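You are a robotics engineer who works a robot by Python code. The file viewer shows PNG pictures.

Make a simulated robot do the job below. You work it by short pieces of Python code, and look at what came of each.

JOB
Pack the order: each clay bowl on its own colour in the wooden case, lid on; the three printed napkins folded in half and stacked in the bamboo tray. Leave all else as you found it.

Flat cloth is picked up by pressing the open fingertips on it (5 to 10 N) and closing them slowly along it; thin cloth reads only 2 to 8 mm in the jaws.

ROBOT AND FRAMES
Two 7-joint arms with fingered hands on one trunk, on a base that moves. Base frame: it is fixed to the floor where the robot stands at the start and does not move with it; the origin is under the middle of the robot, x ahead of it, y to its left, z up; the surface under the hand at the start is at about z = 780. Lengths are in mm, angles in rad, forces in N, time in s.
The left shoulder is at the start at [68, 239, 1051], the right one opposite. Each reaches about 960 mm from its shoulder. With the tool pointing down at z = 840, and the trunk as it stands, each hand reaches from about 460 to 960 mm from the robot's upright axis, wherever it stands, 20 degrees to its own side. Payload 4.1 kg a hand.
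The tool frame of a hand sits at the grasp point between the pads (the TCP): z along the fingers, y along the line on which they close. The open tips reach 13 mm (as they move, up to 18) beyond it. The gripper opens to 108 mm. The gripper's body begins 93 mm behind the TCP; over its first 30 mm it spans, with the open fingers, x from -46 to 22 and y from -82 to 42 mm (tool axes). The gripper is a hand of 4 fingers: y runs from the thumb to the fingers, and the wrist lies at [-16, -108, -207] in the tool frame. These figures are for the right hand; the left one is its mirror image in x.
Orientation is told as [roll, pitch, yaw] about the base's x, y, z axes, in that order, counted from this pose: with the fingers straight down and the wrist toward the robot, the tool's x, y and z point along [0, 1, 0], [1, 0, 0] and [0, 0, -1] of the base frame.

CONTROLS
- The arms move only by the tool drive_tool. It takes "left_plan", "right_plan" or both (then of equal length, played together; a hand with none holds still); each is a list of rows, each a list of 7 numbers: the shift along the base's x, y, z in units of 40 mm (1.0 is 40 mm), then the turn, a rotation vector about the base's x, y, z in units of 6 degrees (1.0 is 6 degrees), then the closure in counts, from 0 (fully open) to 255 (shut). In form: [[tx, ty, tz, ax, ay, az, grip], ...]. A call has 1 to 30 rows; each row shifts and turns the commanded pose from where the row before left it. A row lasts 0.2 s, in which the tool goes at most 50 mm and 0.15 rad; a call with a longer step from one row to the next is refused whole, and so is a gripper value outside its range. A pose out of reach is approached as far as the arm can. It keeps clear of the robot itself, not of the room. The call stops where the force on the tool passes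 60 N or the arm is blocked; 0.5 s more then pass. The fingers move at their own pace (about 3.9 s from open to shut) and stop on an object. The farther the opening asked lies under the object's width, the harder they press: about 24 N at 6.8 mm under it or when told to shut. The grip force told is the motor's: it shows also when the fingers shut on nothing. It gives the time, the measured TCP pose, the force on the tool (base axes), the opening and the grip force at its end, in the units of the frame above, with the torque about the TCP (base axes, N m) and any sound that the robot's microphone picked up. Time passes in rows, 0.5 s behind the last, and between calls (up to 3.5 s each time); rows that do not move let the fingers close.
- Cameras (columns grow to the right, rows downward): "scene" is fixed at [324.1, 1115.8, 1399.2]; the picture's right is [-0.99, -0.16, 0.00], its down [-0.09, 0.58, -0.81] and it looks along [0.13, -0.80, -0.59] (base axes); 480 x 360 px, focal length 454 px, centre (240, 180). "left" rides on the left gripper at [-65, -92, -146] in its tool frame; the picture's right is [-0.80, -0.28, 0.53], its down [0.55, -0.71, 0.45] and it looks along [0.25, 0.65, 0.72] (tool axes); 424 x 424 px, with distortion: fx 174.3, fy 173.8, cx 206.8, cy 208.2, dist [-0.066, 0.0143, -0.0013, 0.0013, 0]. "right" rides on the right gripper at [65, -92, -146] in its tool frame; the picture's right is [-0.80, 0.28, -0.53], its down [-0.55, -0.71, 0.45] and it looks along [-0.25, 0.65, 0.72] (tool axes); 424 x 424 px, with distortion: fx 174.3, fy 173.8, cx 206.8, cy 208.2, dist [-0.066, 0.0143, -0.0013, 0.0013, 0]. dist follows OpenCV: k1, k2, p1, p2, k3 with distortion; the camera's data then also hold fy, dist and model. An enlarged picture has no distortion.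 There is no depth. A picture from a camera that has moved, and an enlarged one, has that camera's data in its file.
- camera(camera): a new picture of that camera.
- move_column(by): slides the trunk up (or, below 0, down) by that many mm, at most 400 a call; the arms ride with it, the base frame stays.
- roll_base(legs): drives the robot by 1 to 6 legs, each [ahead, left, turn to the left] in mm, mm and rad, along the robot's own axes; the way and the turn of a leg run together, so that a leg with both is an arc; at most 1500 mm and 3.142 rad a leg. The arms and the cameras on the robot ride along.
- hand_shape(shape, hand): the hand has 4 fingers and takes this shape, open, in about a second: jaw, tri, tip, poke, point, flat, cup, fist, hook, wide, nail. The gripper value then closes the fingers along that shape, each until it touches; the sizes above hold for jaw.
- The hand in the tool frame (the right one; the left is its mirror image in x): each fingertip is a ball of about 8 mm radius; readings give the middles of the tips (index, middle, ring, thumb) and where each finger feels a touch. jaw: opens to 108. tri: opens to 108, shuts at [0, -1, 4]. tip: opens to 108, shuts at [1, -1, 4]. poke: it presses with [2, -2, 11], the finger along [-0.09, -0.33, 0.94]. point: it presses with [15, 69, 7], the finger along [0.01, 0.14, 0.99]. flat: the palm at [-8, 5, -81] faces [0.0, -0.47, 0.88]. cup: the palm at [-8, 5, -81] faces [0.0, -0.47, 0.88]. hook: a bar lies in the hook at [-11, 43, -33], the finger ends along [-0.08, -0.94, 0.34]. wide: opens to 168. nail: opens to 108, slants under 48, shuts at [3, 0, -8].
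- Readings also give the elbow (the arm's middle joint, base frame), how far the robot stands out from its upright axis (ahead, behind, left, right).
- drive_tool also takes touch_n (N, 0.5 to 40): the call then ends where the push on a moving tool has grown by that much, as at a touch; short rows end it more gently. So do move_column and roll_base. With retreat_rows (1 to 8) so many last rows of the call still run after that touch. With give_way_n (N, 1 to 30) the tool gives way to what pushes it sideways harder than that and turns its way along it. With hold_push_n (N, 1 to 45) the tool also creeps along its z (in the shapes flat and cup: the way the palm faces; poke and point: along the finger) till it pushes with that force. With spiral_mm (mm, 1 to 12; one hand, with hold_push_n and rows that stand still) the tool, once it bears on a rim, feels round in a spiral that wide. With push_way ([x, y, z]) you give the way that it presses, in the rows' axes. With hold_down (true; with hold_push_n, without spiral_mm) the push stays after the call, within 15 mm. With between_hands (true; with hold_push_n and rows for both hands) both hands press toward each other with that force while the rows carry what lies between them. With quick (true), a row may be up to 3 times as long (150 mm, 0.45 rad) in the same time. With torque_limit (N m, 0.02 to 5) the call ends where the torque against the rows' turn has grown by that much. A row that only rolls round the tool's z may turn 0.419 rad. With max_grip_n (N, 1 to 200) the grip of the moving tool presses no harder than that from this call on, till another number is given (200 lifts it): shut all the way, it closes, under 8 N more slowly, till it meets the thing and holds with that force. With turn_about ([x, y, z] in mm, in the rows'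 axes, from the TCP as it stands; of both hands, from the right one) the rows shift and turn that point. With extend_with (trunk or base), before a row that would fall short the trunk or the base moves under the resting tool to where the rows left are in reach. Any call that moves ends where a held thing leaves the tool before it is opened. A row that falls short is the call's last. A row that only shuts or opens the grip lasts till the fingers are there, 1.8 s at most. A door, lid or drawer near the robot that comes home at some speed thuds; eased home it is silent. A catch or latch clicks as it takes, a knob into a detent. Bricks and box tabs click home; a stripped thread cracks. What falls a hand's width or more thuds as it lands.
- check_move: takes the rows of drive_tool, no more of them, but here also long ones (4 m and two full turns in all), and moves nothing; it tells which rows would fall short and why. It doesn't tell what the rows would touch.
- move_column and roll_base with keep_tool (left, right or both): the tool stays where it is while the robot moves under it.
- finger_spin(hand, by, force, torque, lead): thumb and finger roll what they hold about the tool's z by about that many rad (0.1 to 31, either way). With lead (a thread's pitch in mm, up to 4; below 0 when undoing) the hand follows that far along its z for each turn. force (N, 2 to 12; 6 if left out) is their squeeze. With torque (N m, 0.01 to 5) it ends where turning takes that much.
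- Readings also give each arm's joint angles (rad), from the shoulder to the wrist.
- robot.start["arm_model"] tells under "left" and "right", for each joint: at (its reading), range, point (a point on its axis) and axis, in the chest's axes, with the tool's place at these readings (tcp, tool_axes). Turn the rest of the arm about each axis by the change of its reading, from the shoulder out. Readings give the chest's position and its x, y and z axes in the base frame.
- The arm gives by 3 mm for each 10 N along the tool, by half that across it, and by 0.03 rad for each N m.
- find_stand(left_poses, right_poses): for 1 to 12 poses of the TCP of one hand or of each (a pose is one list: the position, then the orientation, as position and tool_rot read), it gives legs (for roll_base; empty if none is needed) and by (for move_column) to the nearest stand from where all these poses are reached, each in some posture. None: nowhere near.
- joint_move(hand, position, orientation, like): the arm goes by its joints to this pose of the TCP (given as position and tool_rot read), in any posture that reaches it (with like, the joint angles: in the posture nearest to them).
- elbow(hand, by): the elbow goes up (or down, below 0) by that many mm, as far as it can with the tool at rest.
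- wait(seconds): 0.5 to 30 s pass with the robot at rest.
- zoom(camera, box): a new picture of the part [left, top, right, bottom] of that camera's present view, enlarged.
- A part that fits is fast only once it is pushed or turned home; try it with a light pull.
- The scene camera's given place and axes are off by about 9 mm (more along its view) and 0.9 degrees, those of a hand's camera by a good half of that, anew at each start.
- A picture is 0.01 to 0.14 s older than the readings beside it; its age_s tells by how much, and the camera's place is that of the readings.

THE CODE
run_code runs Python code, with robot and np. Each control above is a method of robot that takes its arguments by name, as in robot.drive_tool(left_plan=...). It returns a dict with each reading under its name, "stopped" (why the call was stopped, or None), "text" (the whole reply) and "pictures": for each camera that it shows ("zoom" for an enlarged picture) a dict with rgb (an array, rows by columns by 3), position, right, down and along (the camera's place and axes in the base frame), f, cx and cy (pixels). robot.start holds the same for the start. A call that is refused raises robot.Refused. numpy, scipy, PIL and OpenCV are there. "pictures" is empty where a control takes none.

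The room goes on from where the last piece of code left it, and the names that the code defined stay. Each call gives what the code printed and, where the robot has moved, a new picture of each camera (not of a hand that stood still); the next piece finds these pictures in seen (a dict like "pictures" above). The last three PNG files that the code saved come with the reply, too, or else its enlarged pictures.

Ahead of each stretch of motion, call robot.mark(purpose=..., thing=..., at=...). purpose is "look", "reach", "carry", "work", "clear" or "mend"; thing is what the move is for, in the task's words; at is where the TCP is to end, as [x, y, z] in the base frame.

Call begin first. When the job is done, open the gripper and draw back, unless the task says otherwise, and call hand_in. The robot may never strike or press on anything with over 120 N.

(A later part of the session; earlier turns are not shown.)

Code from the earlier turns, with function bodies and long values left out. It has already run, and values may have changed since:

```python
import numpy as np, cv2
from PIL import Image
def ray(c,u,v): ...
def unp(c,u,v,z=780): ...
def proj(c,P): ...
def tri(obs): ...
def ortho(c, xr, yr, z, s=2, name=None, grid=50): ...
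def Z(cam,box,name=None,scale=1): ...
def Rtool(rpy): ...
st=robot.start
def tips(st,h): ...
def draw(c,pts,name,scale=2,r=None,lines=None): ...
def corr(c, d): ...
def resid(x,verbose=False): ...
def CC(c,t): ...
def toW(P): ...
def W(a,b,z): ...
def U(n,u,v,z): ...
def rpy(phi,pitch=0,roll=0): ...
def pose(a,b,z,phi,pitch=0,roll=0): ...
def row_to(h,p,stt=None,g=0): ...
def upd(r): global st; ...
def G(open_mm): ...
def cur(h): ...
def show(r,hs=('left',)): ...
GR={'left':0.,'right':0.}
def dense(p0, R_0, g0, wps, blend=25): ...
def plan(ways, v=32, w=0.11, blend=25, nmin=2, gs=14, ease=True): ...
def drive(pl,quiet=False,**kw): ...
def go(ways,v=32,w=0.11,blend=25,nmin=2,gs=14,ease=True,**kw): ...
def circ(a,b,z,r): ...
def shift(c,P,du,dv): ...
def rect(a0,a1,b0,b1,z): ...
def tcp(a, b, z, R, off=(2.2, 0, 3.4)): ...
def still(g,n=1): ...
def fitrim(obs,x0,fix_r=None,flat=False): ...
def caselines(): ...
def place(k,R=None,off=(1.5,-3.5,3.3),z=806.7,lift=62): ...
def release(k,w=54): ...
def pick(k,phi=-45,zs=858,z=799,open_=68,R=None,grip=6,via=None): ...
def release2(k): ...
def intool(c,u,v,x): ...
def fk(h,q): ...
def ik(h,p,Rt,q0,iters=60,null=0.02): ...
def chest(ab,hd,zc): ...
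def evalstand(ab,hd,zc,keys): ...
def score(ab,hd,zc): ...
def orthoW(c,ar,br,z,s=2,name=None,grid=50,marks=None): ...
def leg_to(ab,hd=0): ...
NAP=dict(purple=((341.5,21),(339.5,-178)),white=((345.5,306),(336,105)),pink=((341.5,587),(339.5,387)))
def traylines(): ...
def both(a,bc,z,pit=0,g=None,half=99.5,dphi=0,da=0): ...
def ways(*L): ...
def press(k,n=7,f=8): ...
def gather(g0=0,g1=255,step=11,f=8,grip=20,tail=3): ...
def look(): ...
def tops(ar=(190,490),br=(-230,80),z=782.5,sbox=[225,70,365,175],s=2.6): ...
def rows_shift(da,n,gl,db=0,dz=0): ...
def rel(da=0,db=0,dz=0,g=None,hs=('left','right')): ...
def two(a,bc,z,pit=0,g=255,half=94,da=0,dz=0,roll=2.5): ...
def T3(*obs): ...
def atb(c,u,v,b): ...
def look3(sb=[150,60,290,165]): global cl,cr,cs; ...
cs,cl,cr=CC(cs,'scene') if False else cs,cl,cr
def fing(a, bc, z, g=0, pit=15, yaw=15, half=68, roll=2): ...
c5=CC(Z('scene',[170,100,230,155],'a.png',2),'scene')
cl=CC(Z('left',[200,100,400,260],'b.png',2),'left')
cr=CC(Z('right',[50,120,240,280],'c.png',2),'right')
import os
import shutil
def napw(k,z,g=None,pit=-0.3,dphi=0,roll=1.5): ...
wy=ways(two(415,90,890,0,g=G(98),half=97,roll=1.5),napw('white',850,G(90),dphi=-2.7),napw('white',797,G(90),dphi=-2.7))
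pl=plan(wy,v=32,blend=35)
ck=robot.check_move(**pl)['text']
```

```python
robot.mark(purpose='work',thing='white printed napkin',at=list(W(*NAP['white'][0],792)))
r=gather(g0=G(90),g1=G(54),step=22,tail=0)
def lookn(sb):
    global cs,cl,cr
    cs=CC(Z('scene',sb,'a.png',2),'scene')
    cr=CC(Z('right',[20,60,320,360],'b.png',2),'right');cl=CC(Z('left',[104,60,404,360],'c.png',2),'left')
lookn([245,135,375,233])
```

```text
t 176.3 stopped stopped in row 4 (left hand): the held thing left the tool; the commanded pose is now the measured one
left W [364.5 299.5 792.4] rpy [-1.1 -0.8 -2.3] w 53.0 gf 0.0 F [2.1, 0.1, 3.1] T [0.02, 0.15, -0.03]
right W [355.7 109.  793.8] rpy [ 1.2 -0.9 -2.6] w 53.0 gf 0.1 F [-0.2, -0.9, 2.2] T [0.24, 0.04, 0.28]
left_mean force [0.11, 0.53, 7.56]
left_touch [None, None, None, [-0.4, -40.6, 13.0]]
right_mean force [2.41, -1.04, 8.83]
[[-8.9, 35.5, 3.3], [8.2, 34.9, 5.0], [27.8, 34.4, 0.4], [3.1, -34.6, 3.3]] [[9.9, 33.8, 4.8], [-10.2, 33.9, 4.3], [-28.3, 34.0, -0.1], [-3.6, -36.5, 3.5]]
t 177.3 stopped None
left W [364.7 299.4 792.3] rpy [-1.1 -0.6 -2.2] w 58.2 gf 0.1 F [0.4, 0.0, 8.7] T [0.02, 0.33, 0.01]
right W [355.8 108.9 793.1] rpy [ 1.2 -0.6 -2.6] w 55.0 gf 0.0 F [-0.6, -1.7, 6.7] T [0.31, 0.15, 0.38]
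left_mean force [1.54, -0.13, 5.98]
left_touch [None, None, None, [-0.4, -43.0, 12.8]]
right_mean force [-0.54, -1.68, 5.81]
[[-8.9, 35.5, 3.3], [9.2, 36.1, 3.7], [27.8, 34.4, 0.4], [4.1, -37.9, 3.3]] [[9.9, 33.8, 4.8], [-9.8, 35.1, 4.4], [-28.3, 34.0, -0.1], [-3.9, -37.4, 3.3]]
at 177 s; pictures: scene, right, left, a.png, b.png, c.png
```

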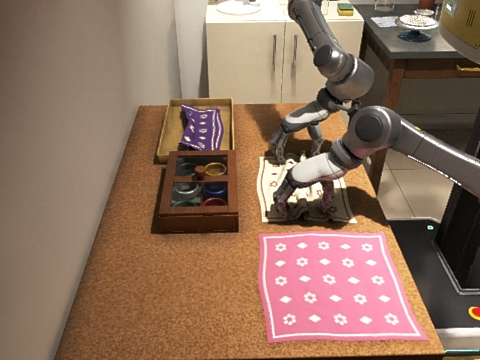

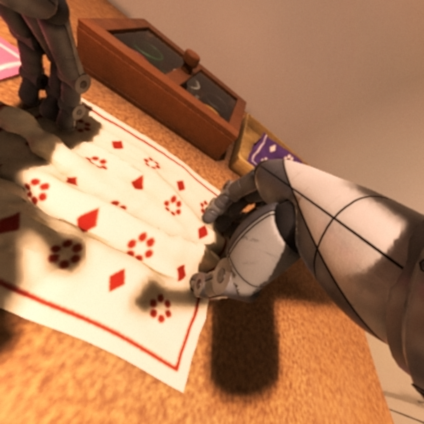

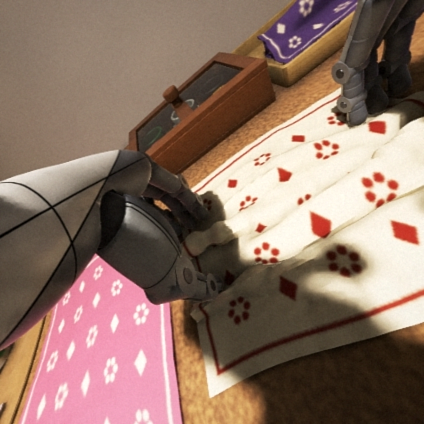

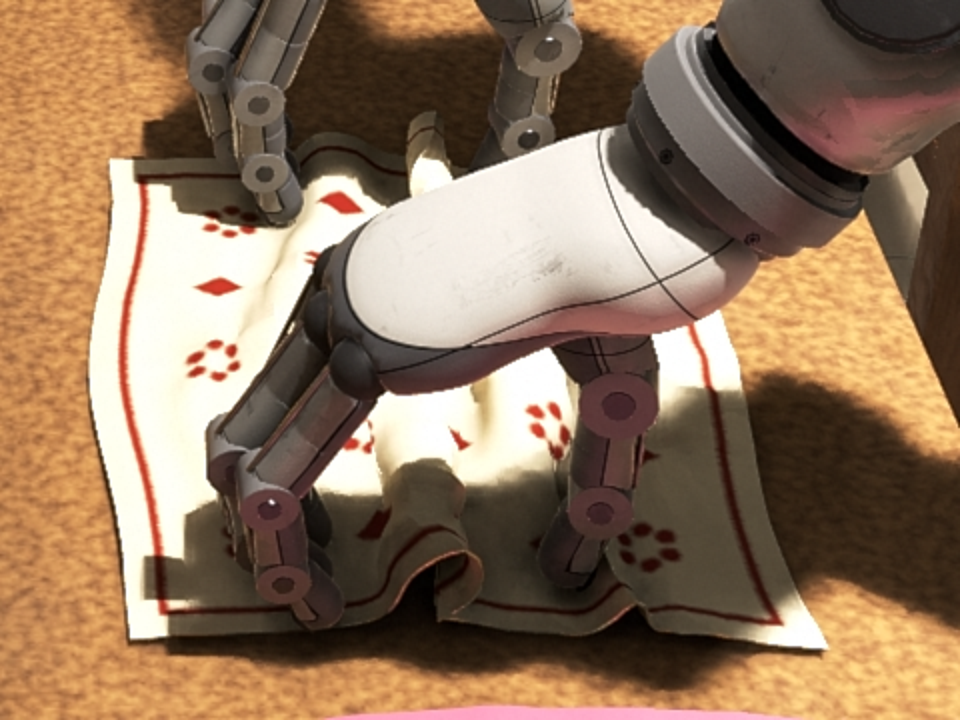

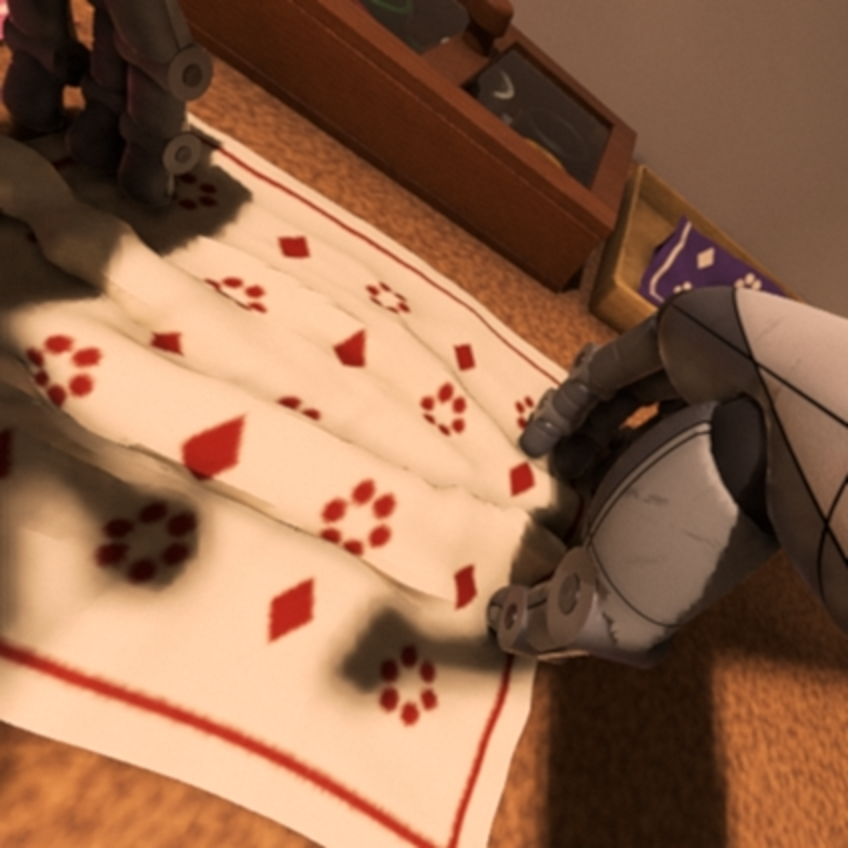

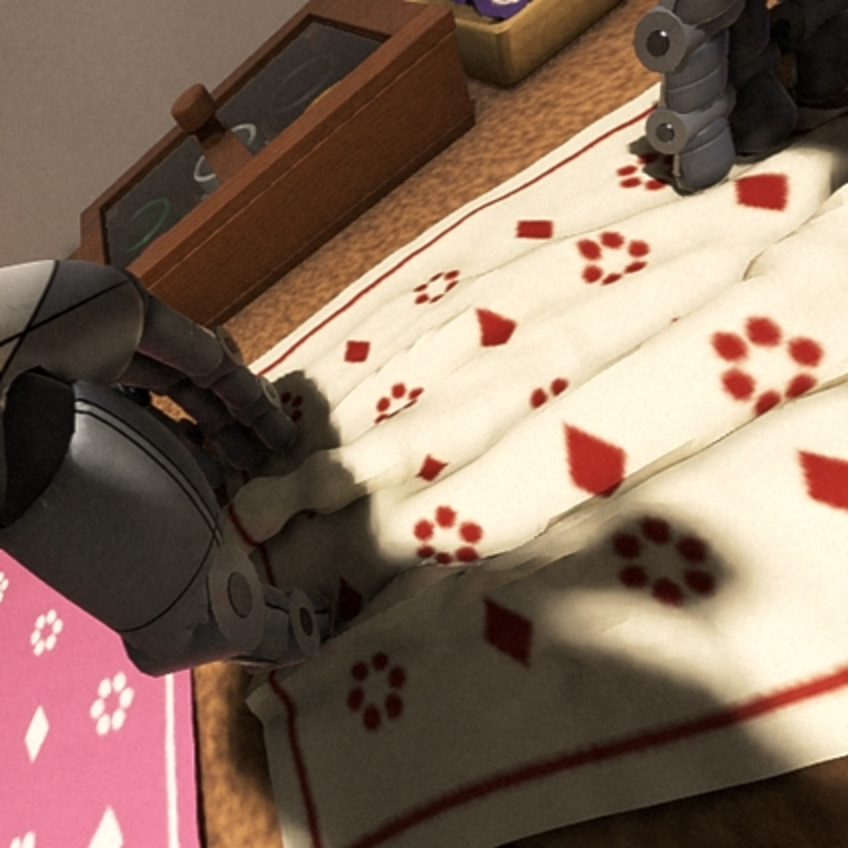

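```python
cs0=CC(Z('scene',[235,120,385,230]),'scene'); orthoW(cs0,(190,490),(50,360),782.5,s=2.6,name='d.png',grid=25)
rows=still(255,3)
for tr in range(3):
    r=drive({'left_plan':rows,'right_plan':rows},hold_push_n=7,max_grip_n=20); print(r['left_fingertips'],r['right_fingertips'])
    if not r['stopped']: break
cs1=CC(Z('scene',[235,120,385,230]),'scene')
mk=[toW(p)[:2] for h in ('left','right') for p in tips(st,h)[[0,1,3]]]
im=np.concatenate([orthoW(cs0,(190,490),(50,360),782.5,s=2,grid=25),orthoW(cs1,(190,490),(50,360),782.5,s=2,grid=25,marks=mk)],1); Image.fromarray(im).save('a.png')
cr=CC(Z('right',[20,60,320,360],'b.png',2),'right');cl=CC(Z('left',[104,60,404,360],'c.png',2),'left')
```

```text
t 183.2 stopped None
left W [365.7 299.1 792.2] rpy [-1.1 -0.6 -2.3] w 54.3 gf 0.1 F [1.7, 0.4, 6.2] T [0.02, -0.02, 0.02]
right W [355.4 109.  792.3] rpy [ 1.2 -0.8 -2.6] w 0.0 gf 19.9 F [-2.9, -1.1, 6.8] T [0.01, 0.02, 0.22]
left_mean force [1.43, 0.39, 6.54]
left_touch [None, None, None, [0.0, -38.8, 13.8]]
right_mean force [-2.87, -1.19, 7.2]
[[-8.9, 35.5, 3.3], [10.0, 35.2, 4.1], [27.8, 34.4, 0.4], [3.0, -35.2, 2.2]] [[10.0, 1.6, 4.3], [-10.8, 2.1, 3.6], [-27.8, 1.0, -0.3], [1.2, -11.7, 2.6]]
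at 183 s; pictures: scene, right, left, a.png, b.png, c.png
```

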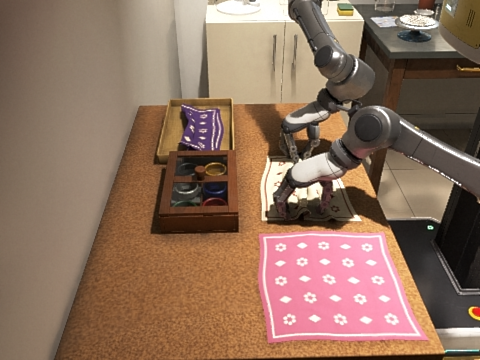

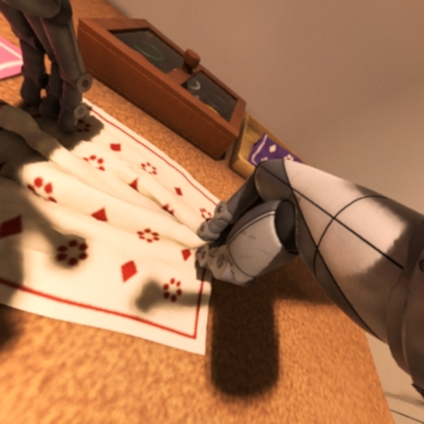

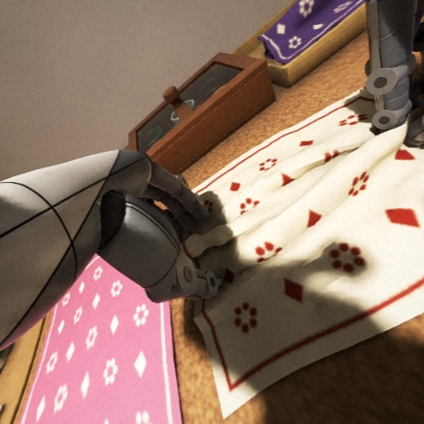

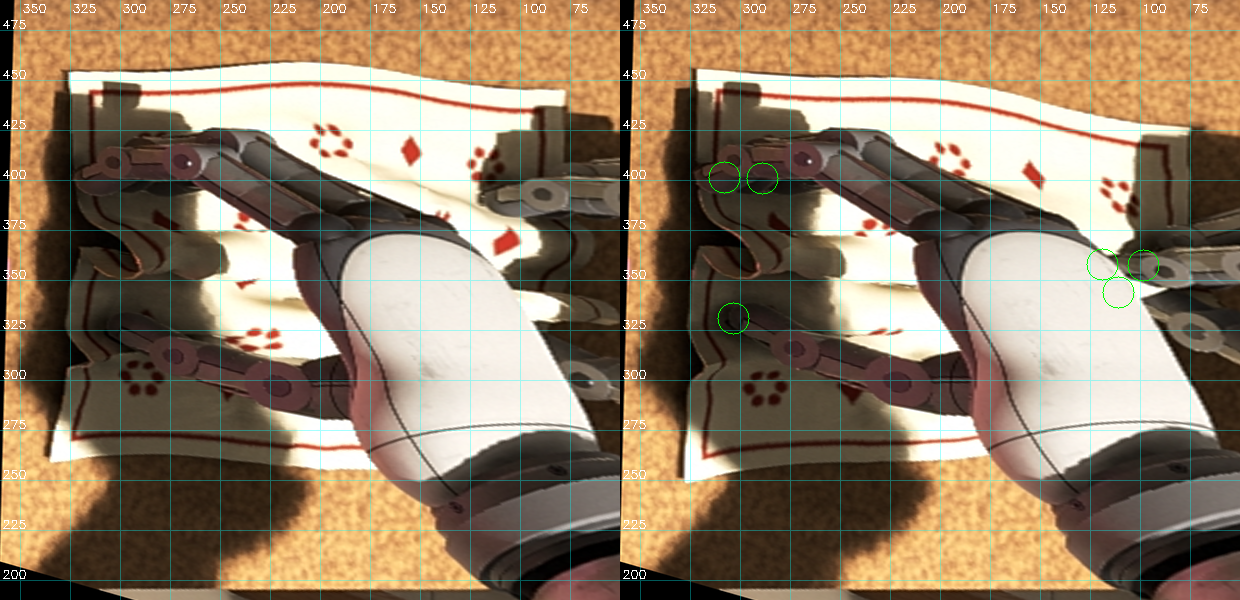

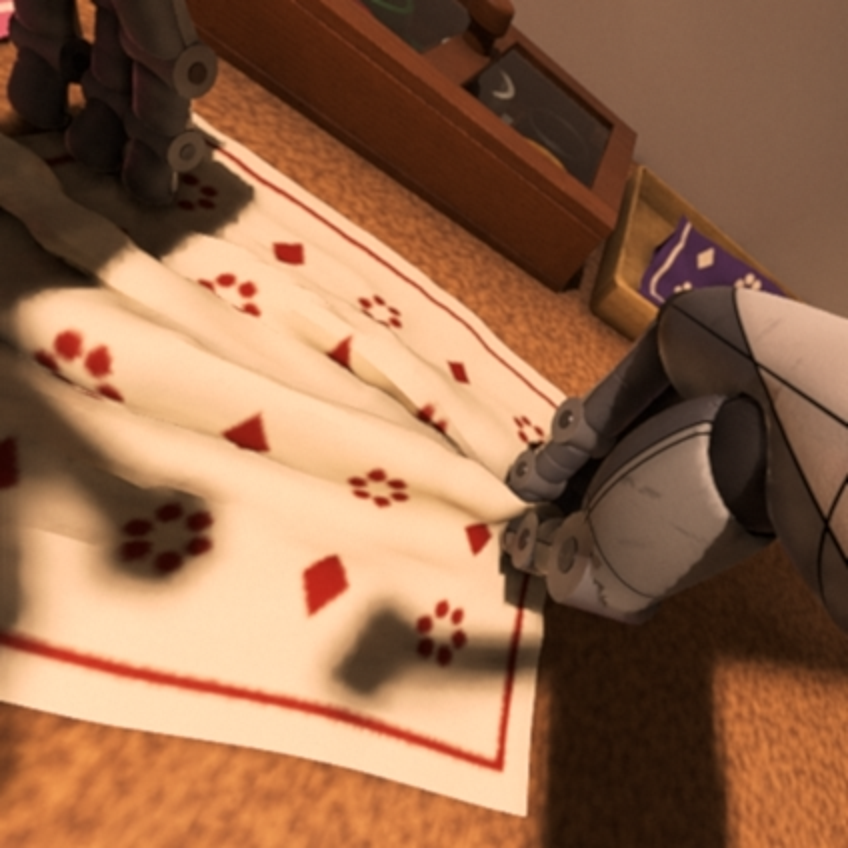

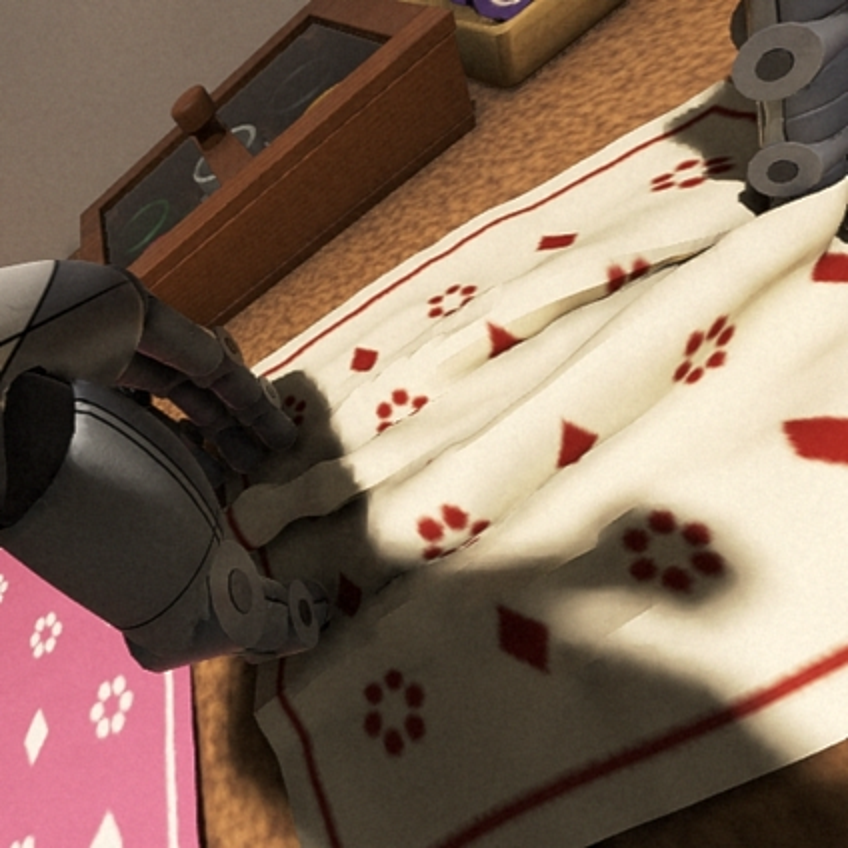

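```python
print(r['text'])
Z('scene',[262,175,342,235],'a.png',2)
Z('right',[165,195,265,295],'b.png',2);Z('left',[330,70,424,164],'c.png',2);
```

```text
t: 183.2
left_position: [305.1, 360.7, 792.2]
left_tool_rot: [-0.019, -0.01, 0.143]
left_ft_force: [1.7, 0.4, 6.2]
left_mean force: [1.43, 0.39, 6.54]
left_torque: [0.02, -0.02, 0.02]
left_width: 54.3
left_finger_force: 0.1
left_shape: jaw
left_fingertips: [[-8.9, 35.5, 3.3], [10.0, 35.2, 4.1], [27.8, 34.4, 0.4], [3.0, -35.2, 2.2]]
left_touch: [-, -, -, [0.0, -38.8, 13.8]]
left_joint angles: [0.031, 0.827, -0.456, 2.204, 0.319, -1.229, 0.768]
left_elbow: [-126.0, 473.0, 942.0]
right_position: [329.6, 171.9, 792.3]
right_tool_rot: [0.021, -0.014, 0.138]
right_ft_force: [-2.9, -1.1, 6.8]
right_mean force: [-2.87, -1.19, 7.2]
right_torque: [0.01, 0.02, 0.22]
right_width: 0.0
right_finger_force: 19.9
right_shape: jaw
right_fingertips: [[10.0, 1.6, 4.3], [-10.8, 2.1, 3.6], [-27.8, 1.0, -0.3], [1.2, -11.7, 2.6]]
right_joint angles: [1.367, 0.18, -1.574, 1.618, -2.477, 1.475, -1.225]
right_elbow: [346.0, -145.0, 1131.0]
left joints allow a turn about the tool's z of: [4.189, -0.524]
right joints allow a turn about the tool's z of: [5.411, -1.92]
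trunk travel left (down, up): [-717.0, 223.0]
robot x, y, heading: [-137.4, -48.4, 0.189]
stands out: [580.0, 290.0, 600.0, 310.0]
chest position: [-136.9, -47.2, 1210.2]
chest axes: [[0.983, 0.1835, -0.0024], [-0.1835, 0.983, -0.0013], [0.0021, 0.0017, 1.0]]
at 183 s; pictures: a.png, b.png, c.png
```

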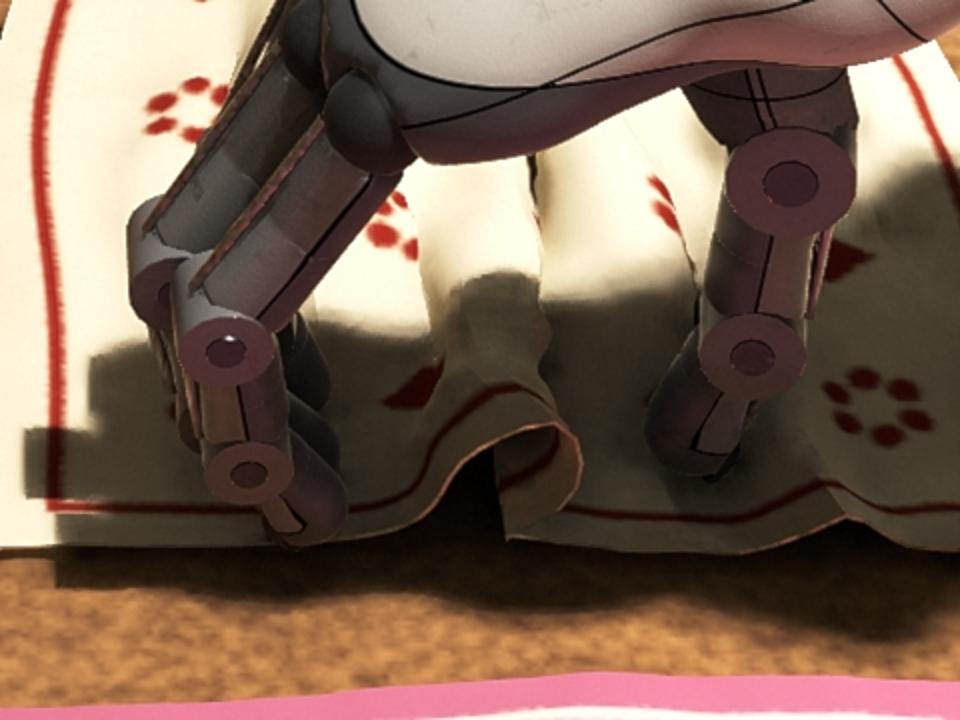

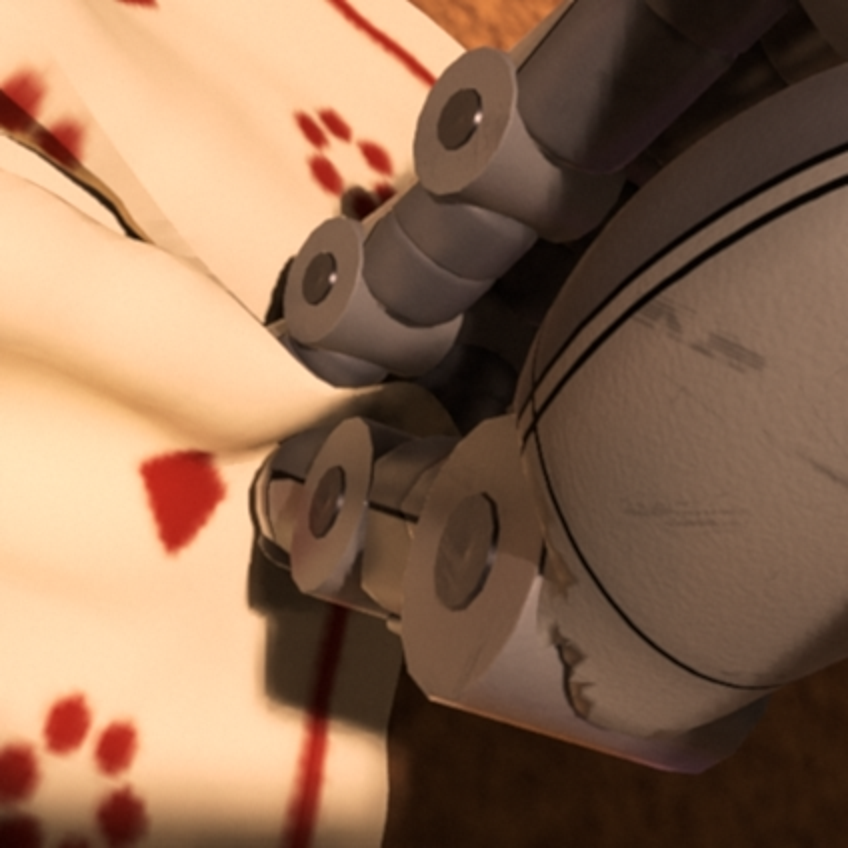

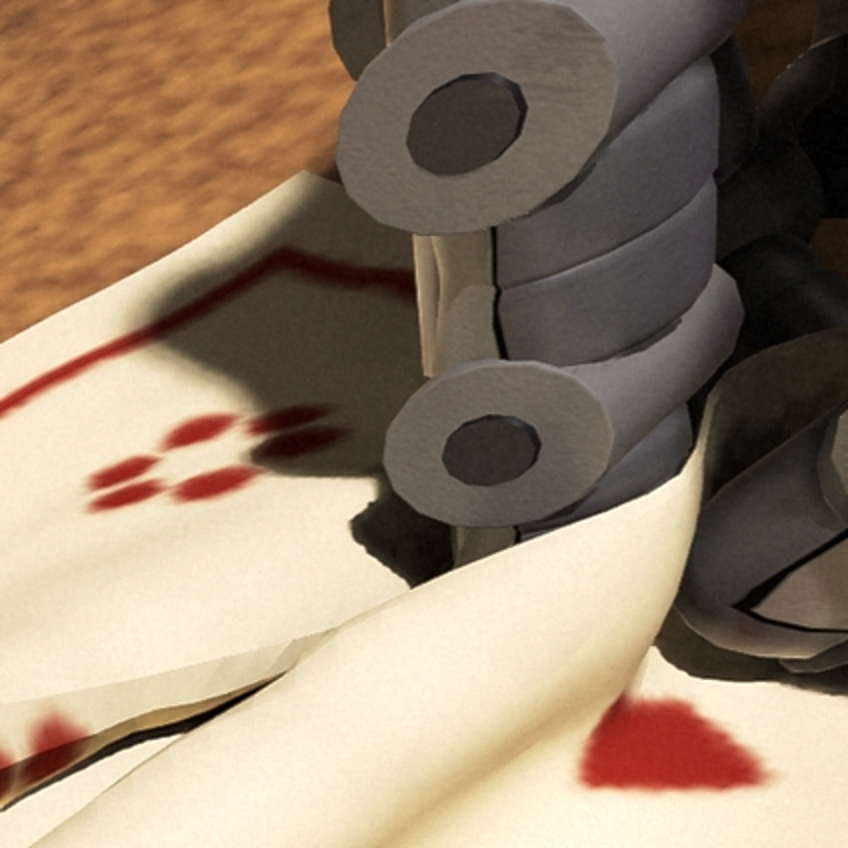

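```python
rows=[[0,0,0,0,0,0,float(g)] for g in (170,215,255,255)]
r=drive({'left_plan':rows},hold_push_n=6,max_grip_n=20); print(r['left_fingertips'],r['right_fingertips'],r['right_width'],r['right_finger_force'])
Z('scene',[255,150,365,233],'a.png',2)
cr=CC(Z('right',[0,60,300,360],'b.png',2),'right');cl=CC(Z('left',[104,60,404,360],'c.png',2),'left')
```

```text
t 198.9 stopped None
left W [364.7 299.2 792.2] rpy [-1.1 -0.5 -2.3] w 54.6 gf 0.0 F [0.7, 0.4, 7.7] T [-0.01, 0.2, 0.08]
left_mean force [0.25, 0.49, 5.98]
left_touch [None, None, None, [0.1, -39.8, 12.8]]
right_mean force [-2.66, -1.21, 6.66]
[[-8.9, 35.5, 3.3], [10.0, 35.2, 4.1], [27.8, 34.4, 0.4], [3.0, -35.2, 2.2]] [[10.0, 1.6, 4.3], [-10.8, 2.1, 3.6], [-27.8, 1.0, -0.3], [1.2, -11.7, 2.6]] 0.0 19.8
at 199 s; pictures: scene, a.png, b.png, c.png
```

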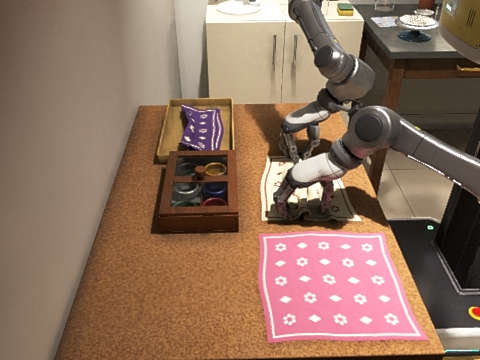

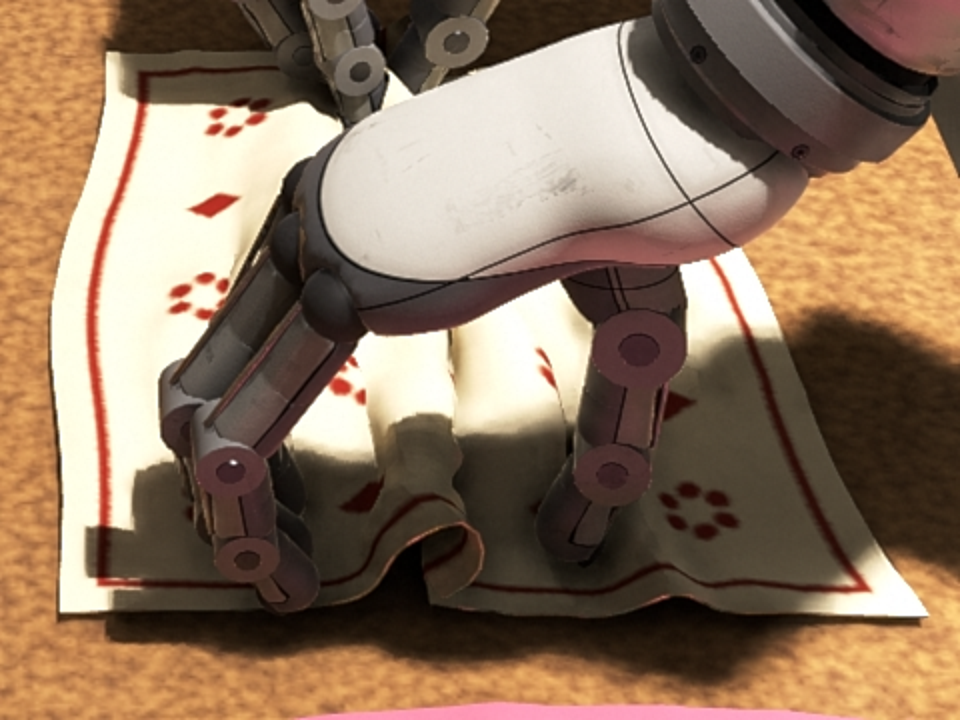

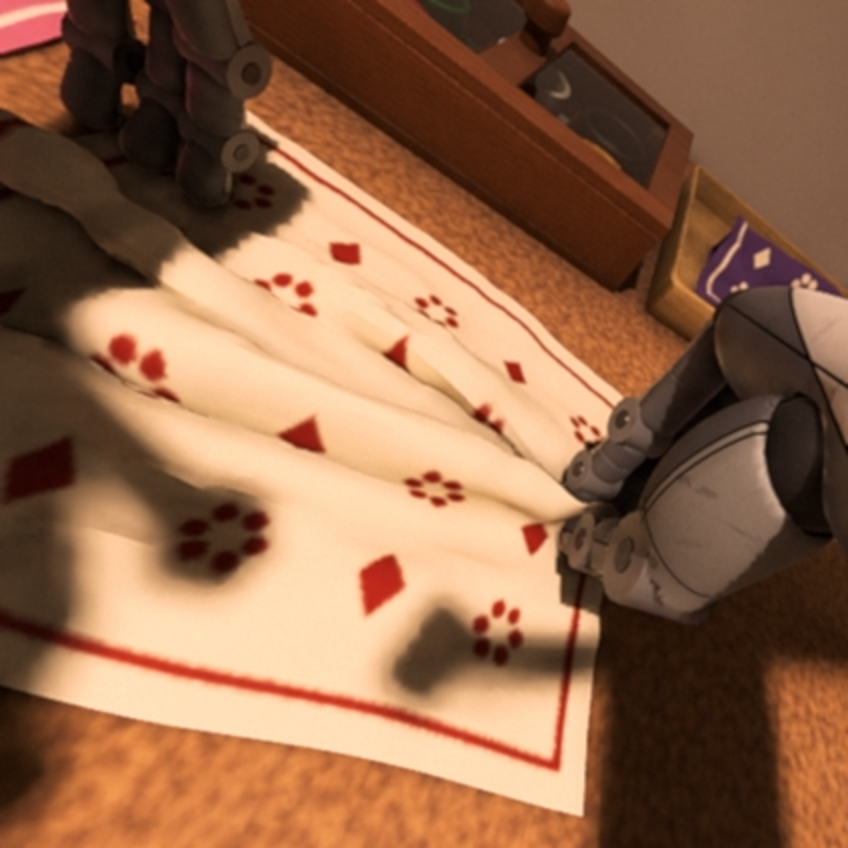

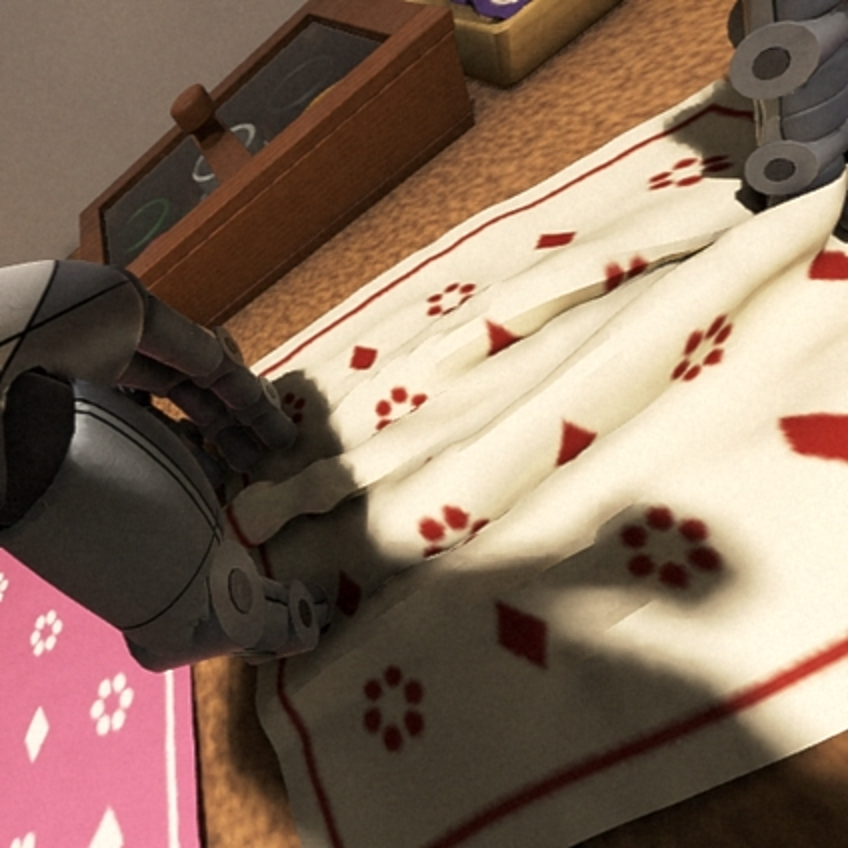

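```python
robot.mark(purpose='mend',thing='white printed napkin',at=list(cur('left')[0]))
r=drive({'left_plan':still(G(62))}); print(r['left_fingertips'])
if r['left_width']>58:
    r=drive({'left_plan':still(255,2)},hold_push_n=7,max_grip_n=20); print(r['left_fingertips'],r['right_fingertips'],r['right_width'],r['right_finger_force'])
Z('scene',[255,150,365,233],'a.png',2)
cr=CC(Z('right',[0,60,300,360],'b.png',2),'right');cl=CC(Z('left',[104,60,404,360],'c.png',2),'left')
```

```text
t 200.2 stopped None
left W [365.3 299.  792.4] rpy [-1.1 -0.5 -2.3] w 61.0 gf 0.0 F [0.8, 0.8, 0.1] T [-0.04, 0.08, 0.08]
left_mean force [0.79, 0.76, 0.2]
right_mean force [-2.88, -1.48, 6.68]
[[-9.4, 38.7, 3.8], [9.5, 39.1, 3.8], [27.5, 39.3, -0.6], [4.2, -38.7, 3.2]]
t 203.3 stopped None
left W [365.5 298.4 792. ] rpy [-1.2 -0.9 -2.4] w 13.4 gf 20.4 F [-1.1, -0.5, 6.9] T [-0.11, 0.02, 0.18]
left_mean force [-0.05, -0.22, 5.46]
right_mean force [-2.69, -0.74, 6.52]
[[-8.9, -0.3, 3.8], [10.2, 17.3, 0.9], [27.3, 6.9, 0.5], [-0.1, -13.1, 0.7]] [[10.0, 1.6, 4.3], [-10.8, 2.1, 3.6], [-27.8, 1.0, -0.3], [1.2, -11.7, 2.6]] 0.0 19.7
at 204 s; pictures: scene, left, a.png, b.png, c.png
```

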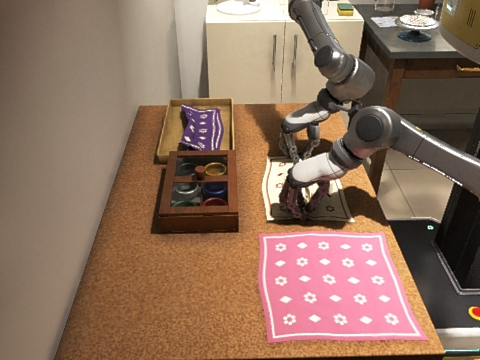

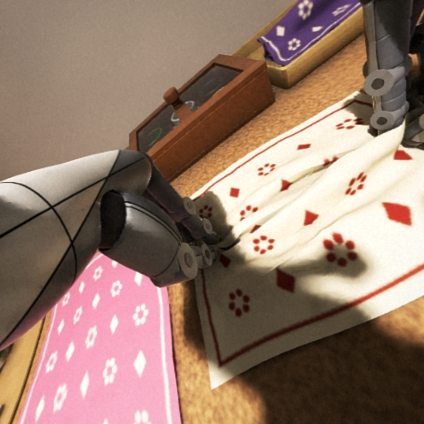

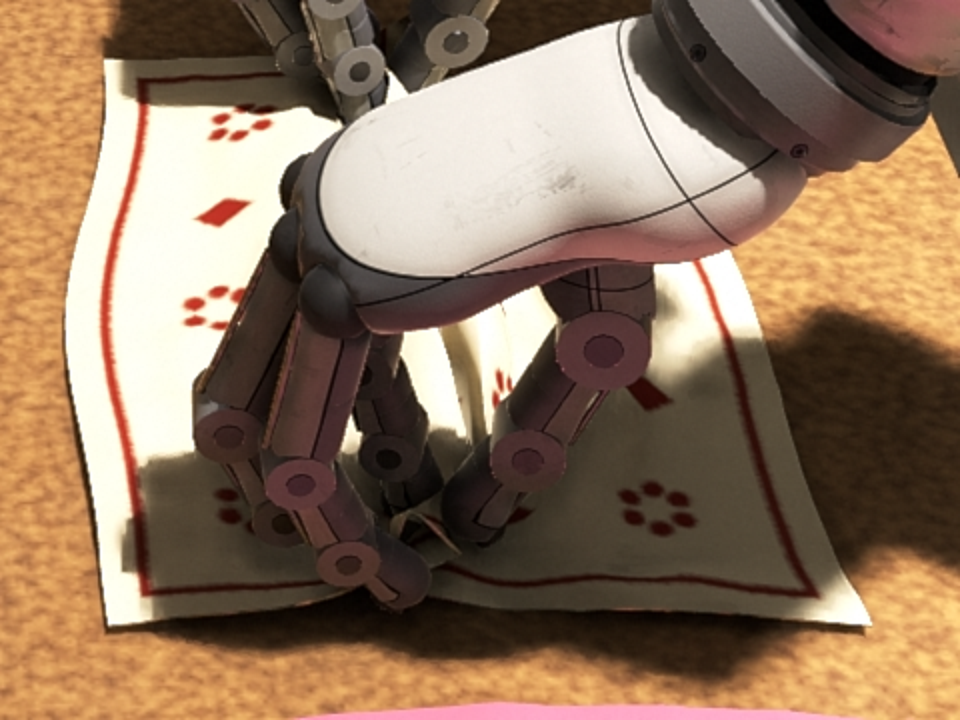

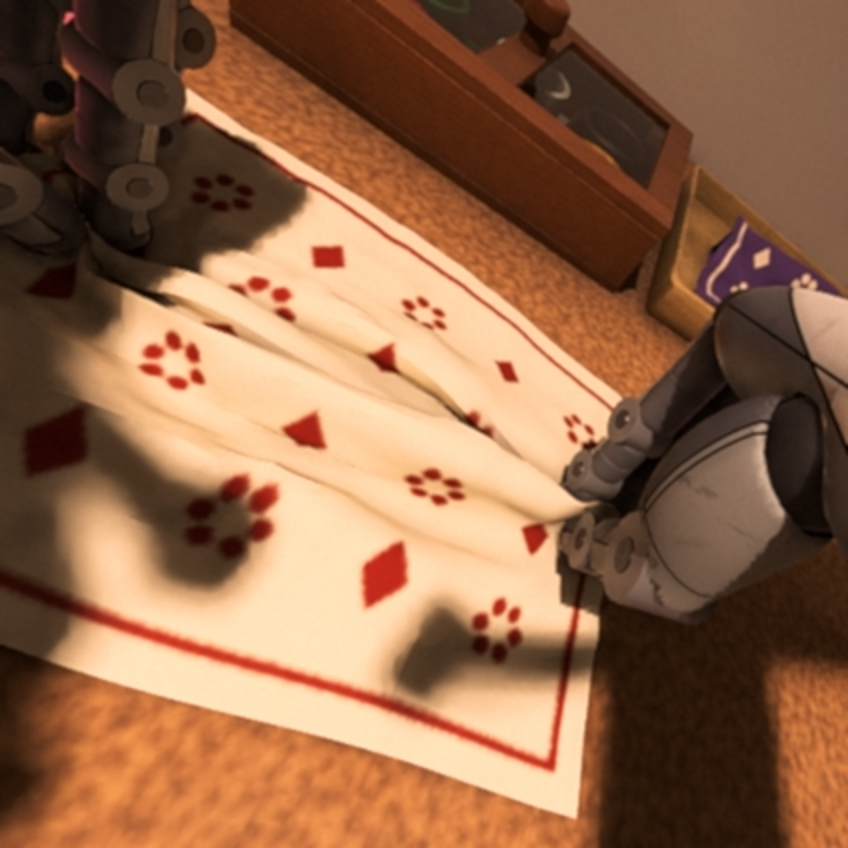

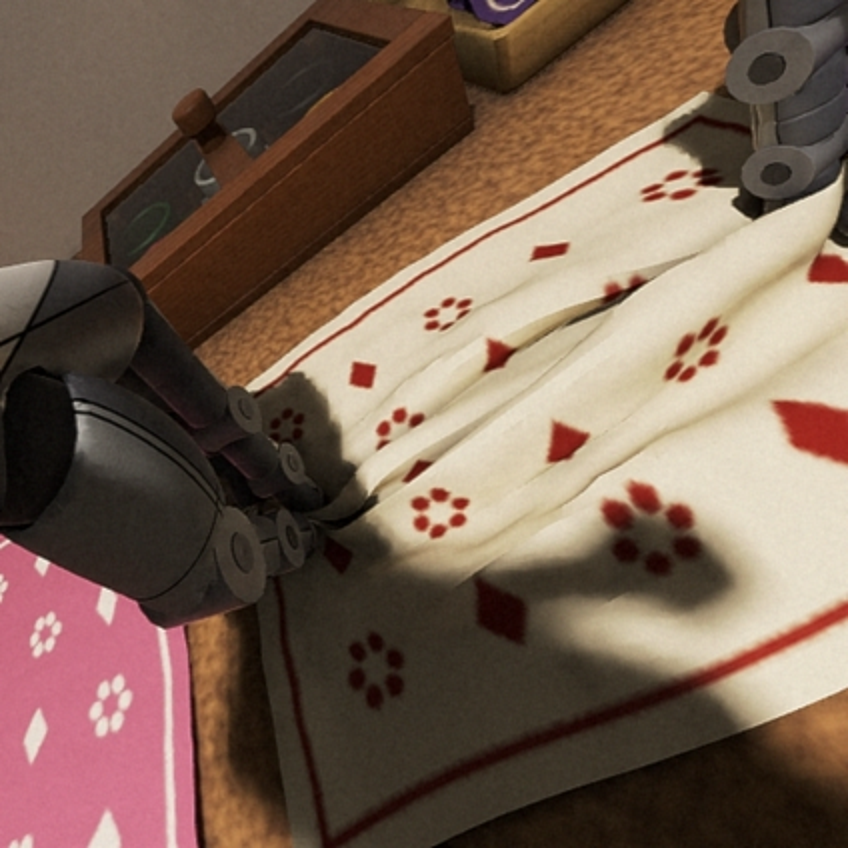

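```python
Z('scene',[283,192,331,228],'a.png',2)
Z('right',[0,90,90,180],'b.png',2);Z('left',[175,205,255,285],'c.png',2);
```

```text
at 204 s; pictures: a.png, b.png, c.png
```

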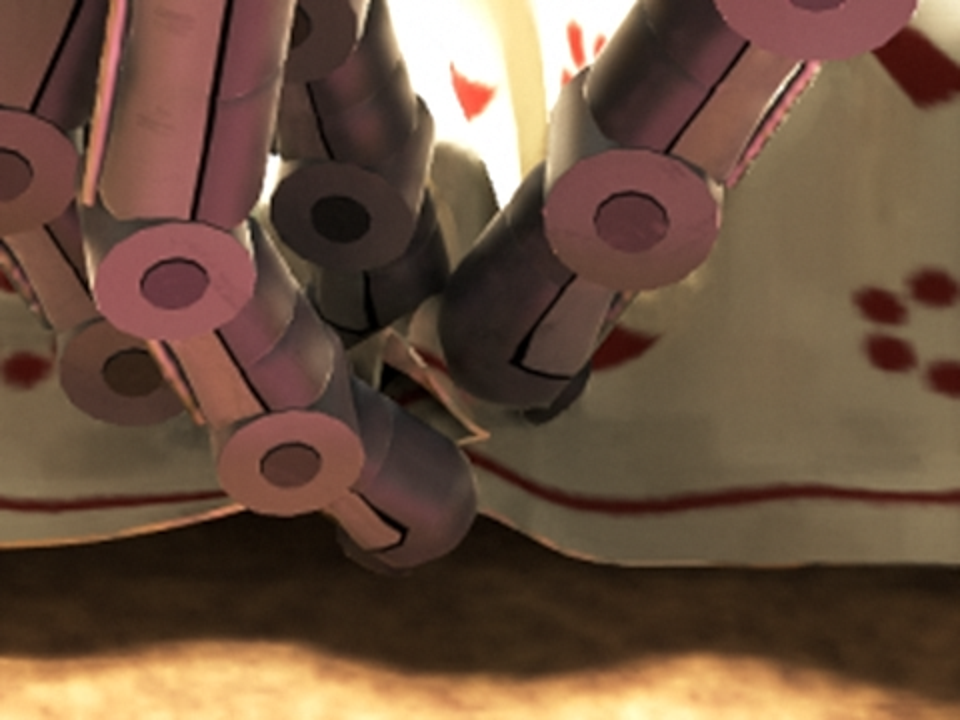

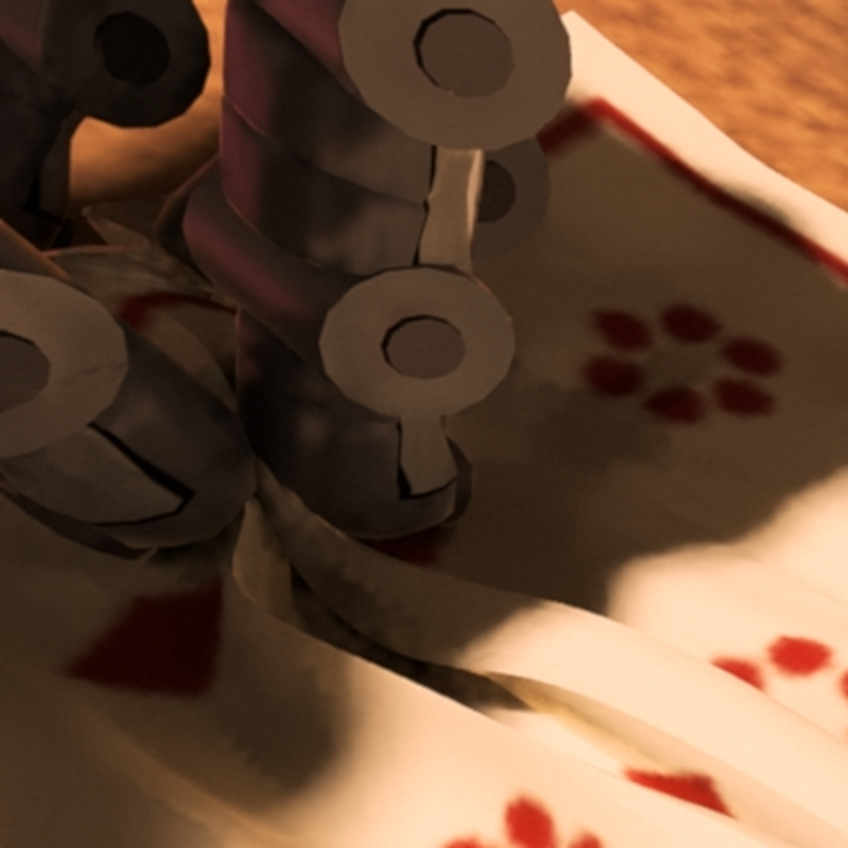

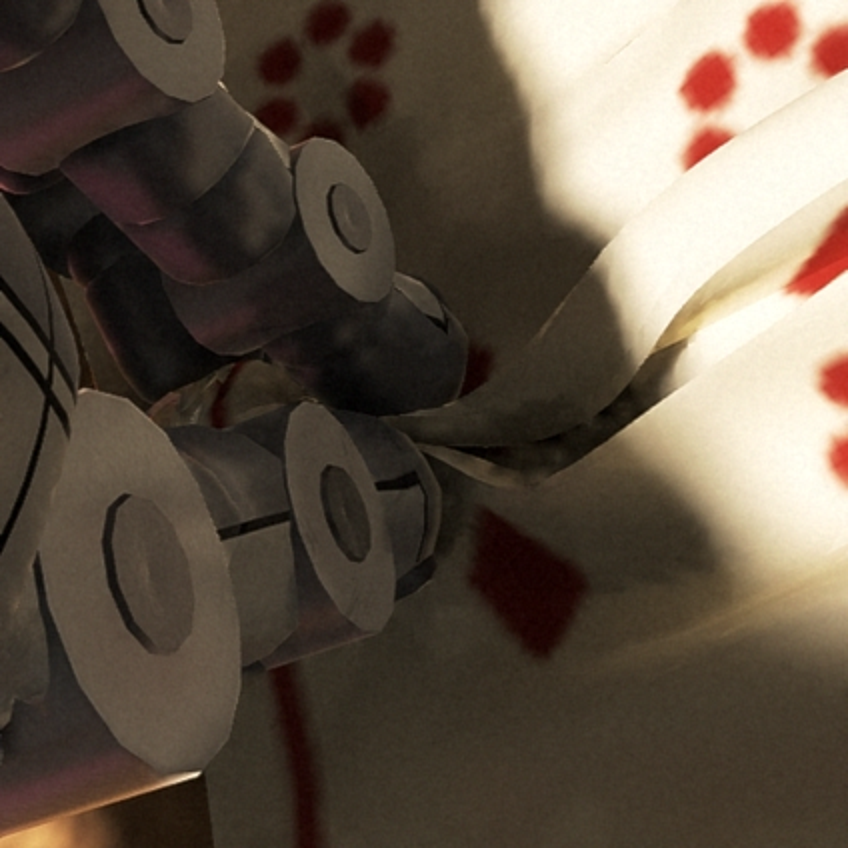

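```python
robot.mark(purpose='carry',thing='white printed napkin',at=list(W(630,46,815)))
GR['left']=GR['right']=255
r=go(ways(rel(dz=20,g=255)),v=7); print(r['left_fingertips'],r['right_fingertips'])
if not r['stopped']:
    r=go(ways(two(362,203,860,half=95,da=2,roll=1.5),two(385,185,915,half=95,roll=1.5)),v=13,blend=20); print(r['left_fingertips'],r['right_fingertips'])
cs=CC(Z('scene',[235,90,375,215],'a.png',2),'scene')
cr=CC(Z('right',[0,100,300,400],'b.png',2),'right');cl=CC(Z('left',[124,100,424,400],'c.png',2),'left')
```

```text
t 205.5 stopped None
left W [365.  299.7 808.7] rpy [-1.1 -0.9 -2.4] w 5.9 gf 19.9 F [1.4, -1.2, -0.7] T [0.16, 0.21, 0.19]
right W [356.1 108.7 810.6] rpy [ 1.2 -0.9 -2.6] w 0.0 gf 20.3 F [-1.4, 0.5, -0.9] T [-0.06, -0.18, 0.17]
[[-9.2, 2.0, 4.1], [10.4, 13.0, 1.2], [27.1, -0.1, 0.0], [-1.0, -10.7, 2.5]] [[10.0, 1.6, 4.3], [-8.3, 3.0, 3.8], [-27.8, 1.0, -0.3], [1.2, -9.9, 1.9]]
t 208.2 stopped None
left W [385.3 279.8 915. ] rpy [-1.3  0.1 -0.1] w 5.9 gf 19.7 F [0.6, 1.3, -0.8] T [-0.23, -0.01, -0.1]
right W [384.6  90.5 914.6] rpy [ 1.6  0.1 -0.1] w 0.0 gf 20.4 F [-0.3, -2.0, -0.1] T [0.27, -0.08, 0.09]
[[-9.2, 2.0, 4.1], [10.4, 13.0, 1.2], [27.1, -0.1, 0.0], [-1.0, -10.7, 2.5]] [[10.0, 1.6, 4.3], [-8.3, 3.0, 3.8], [-27.8, 1.0, -0.3], [1.2, -9.9, 1.9]]
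at 209 s; pictures: scene, right, left, a.png, b.png, c.png
```

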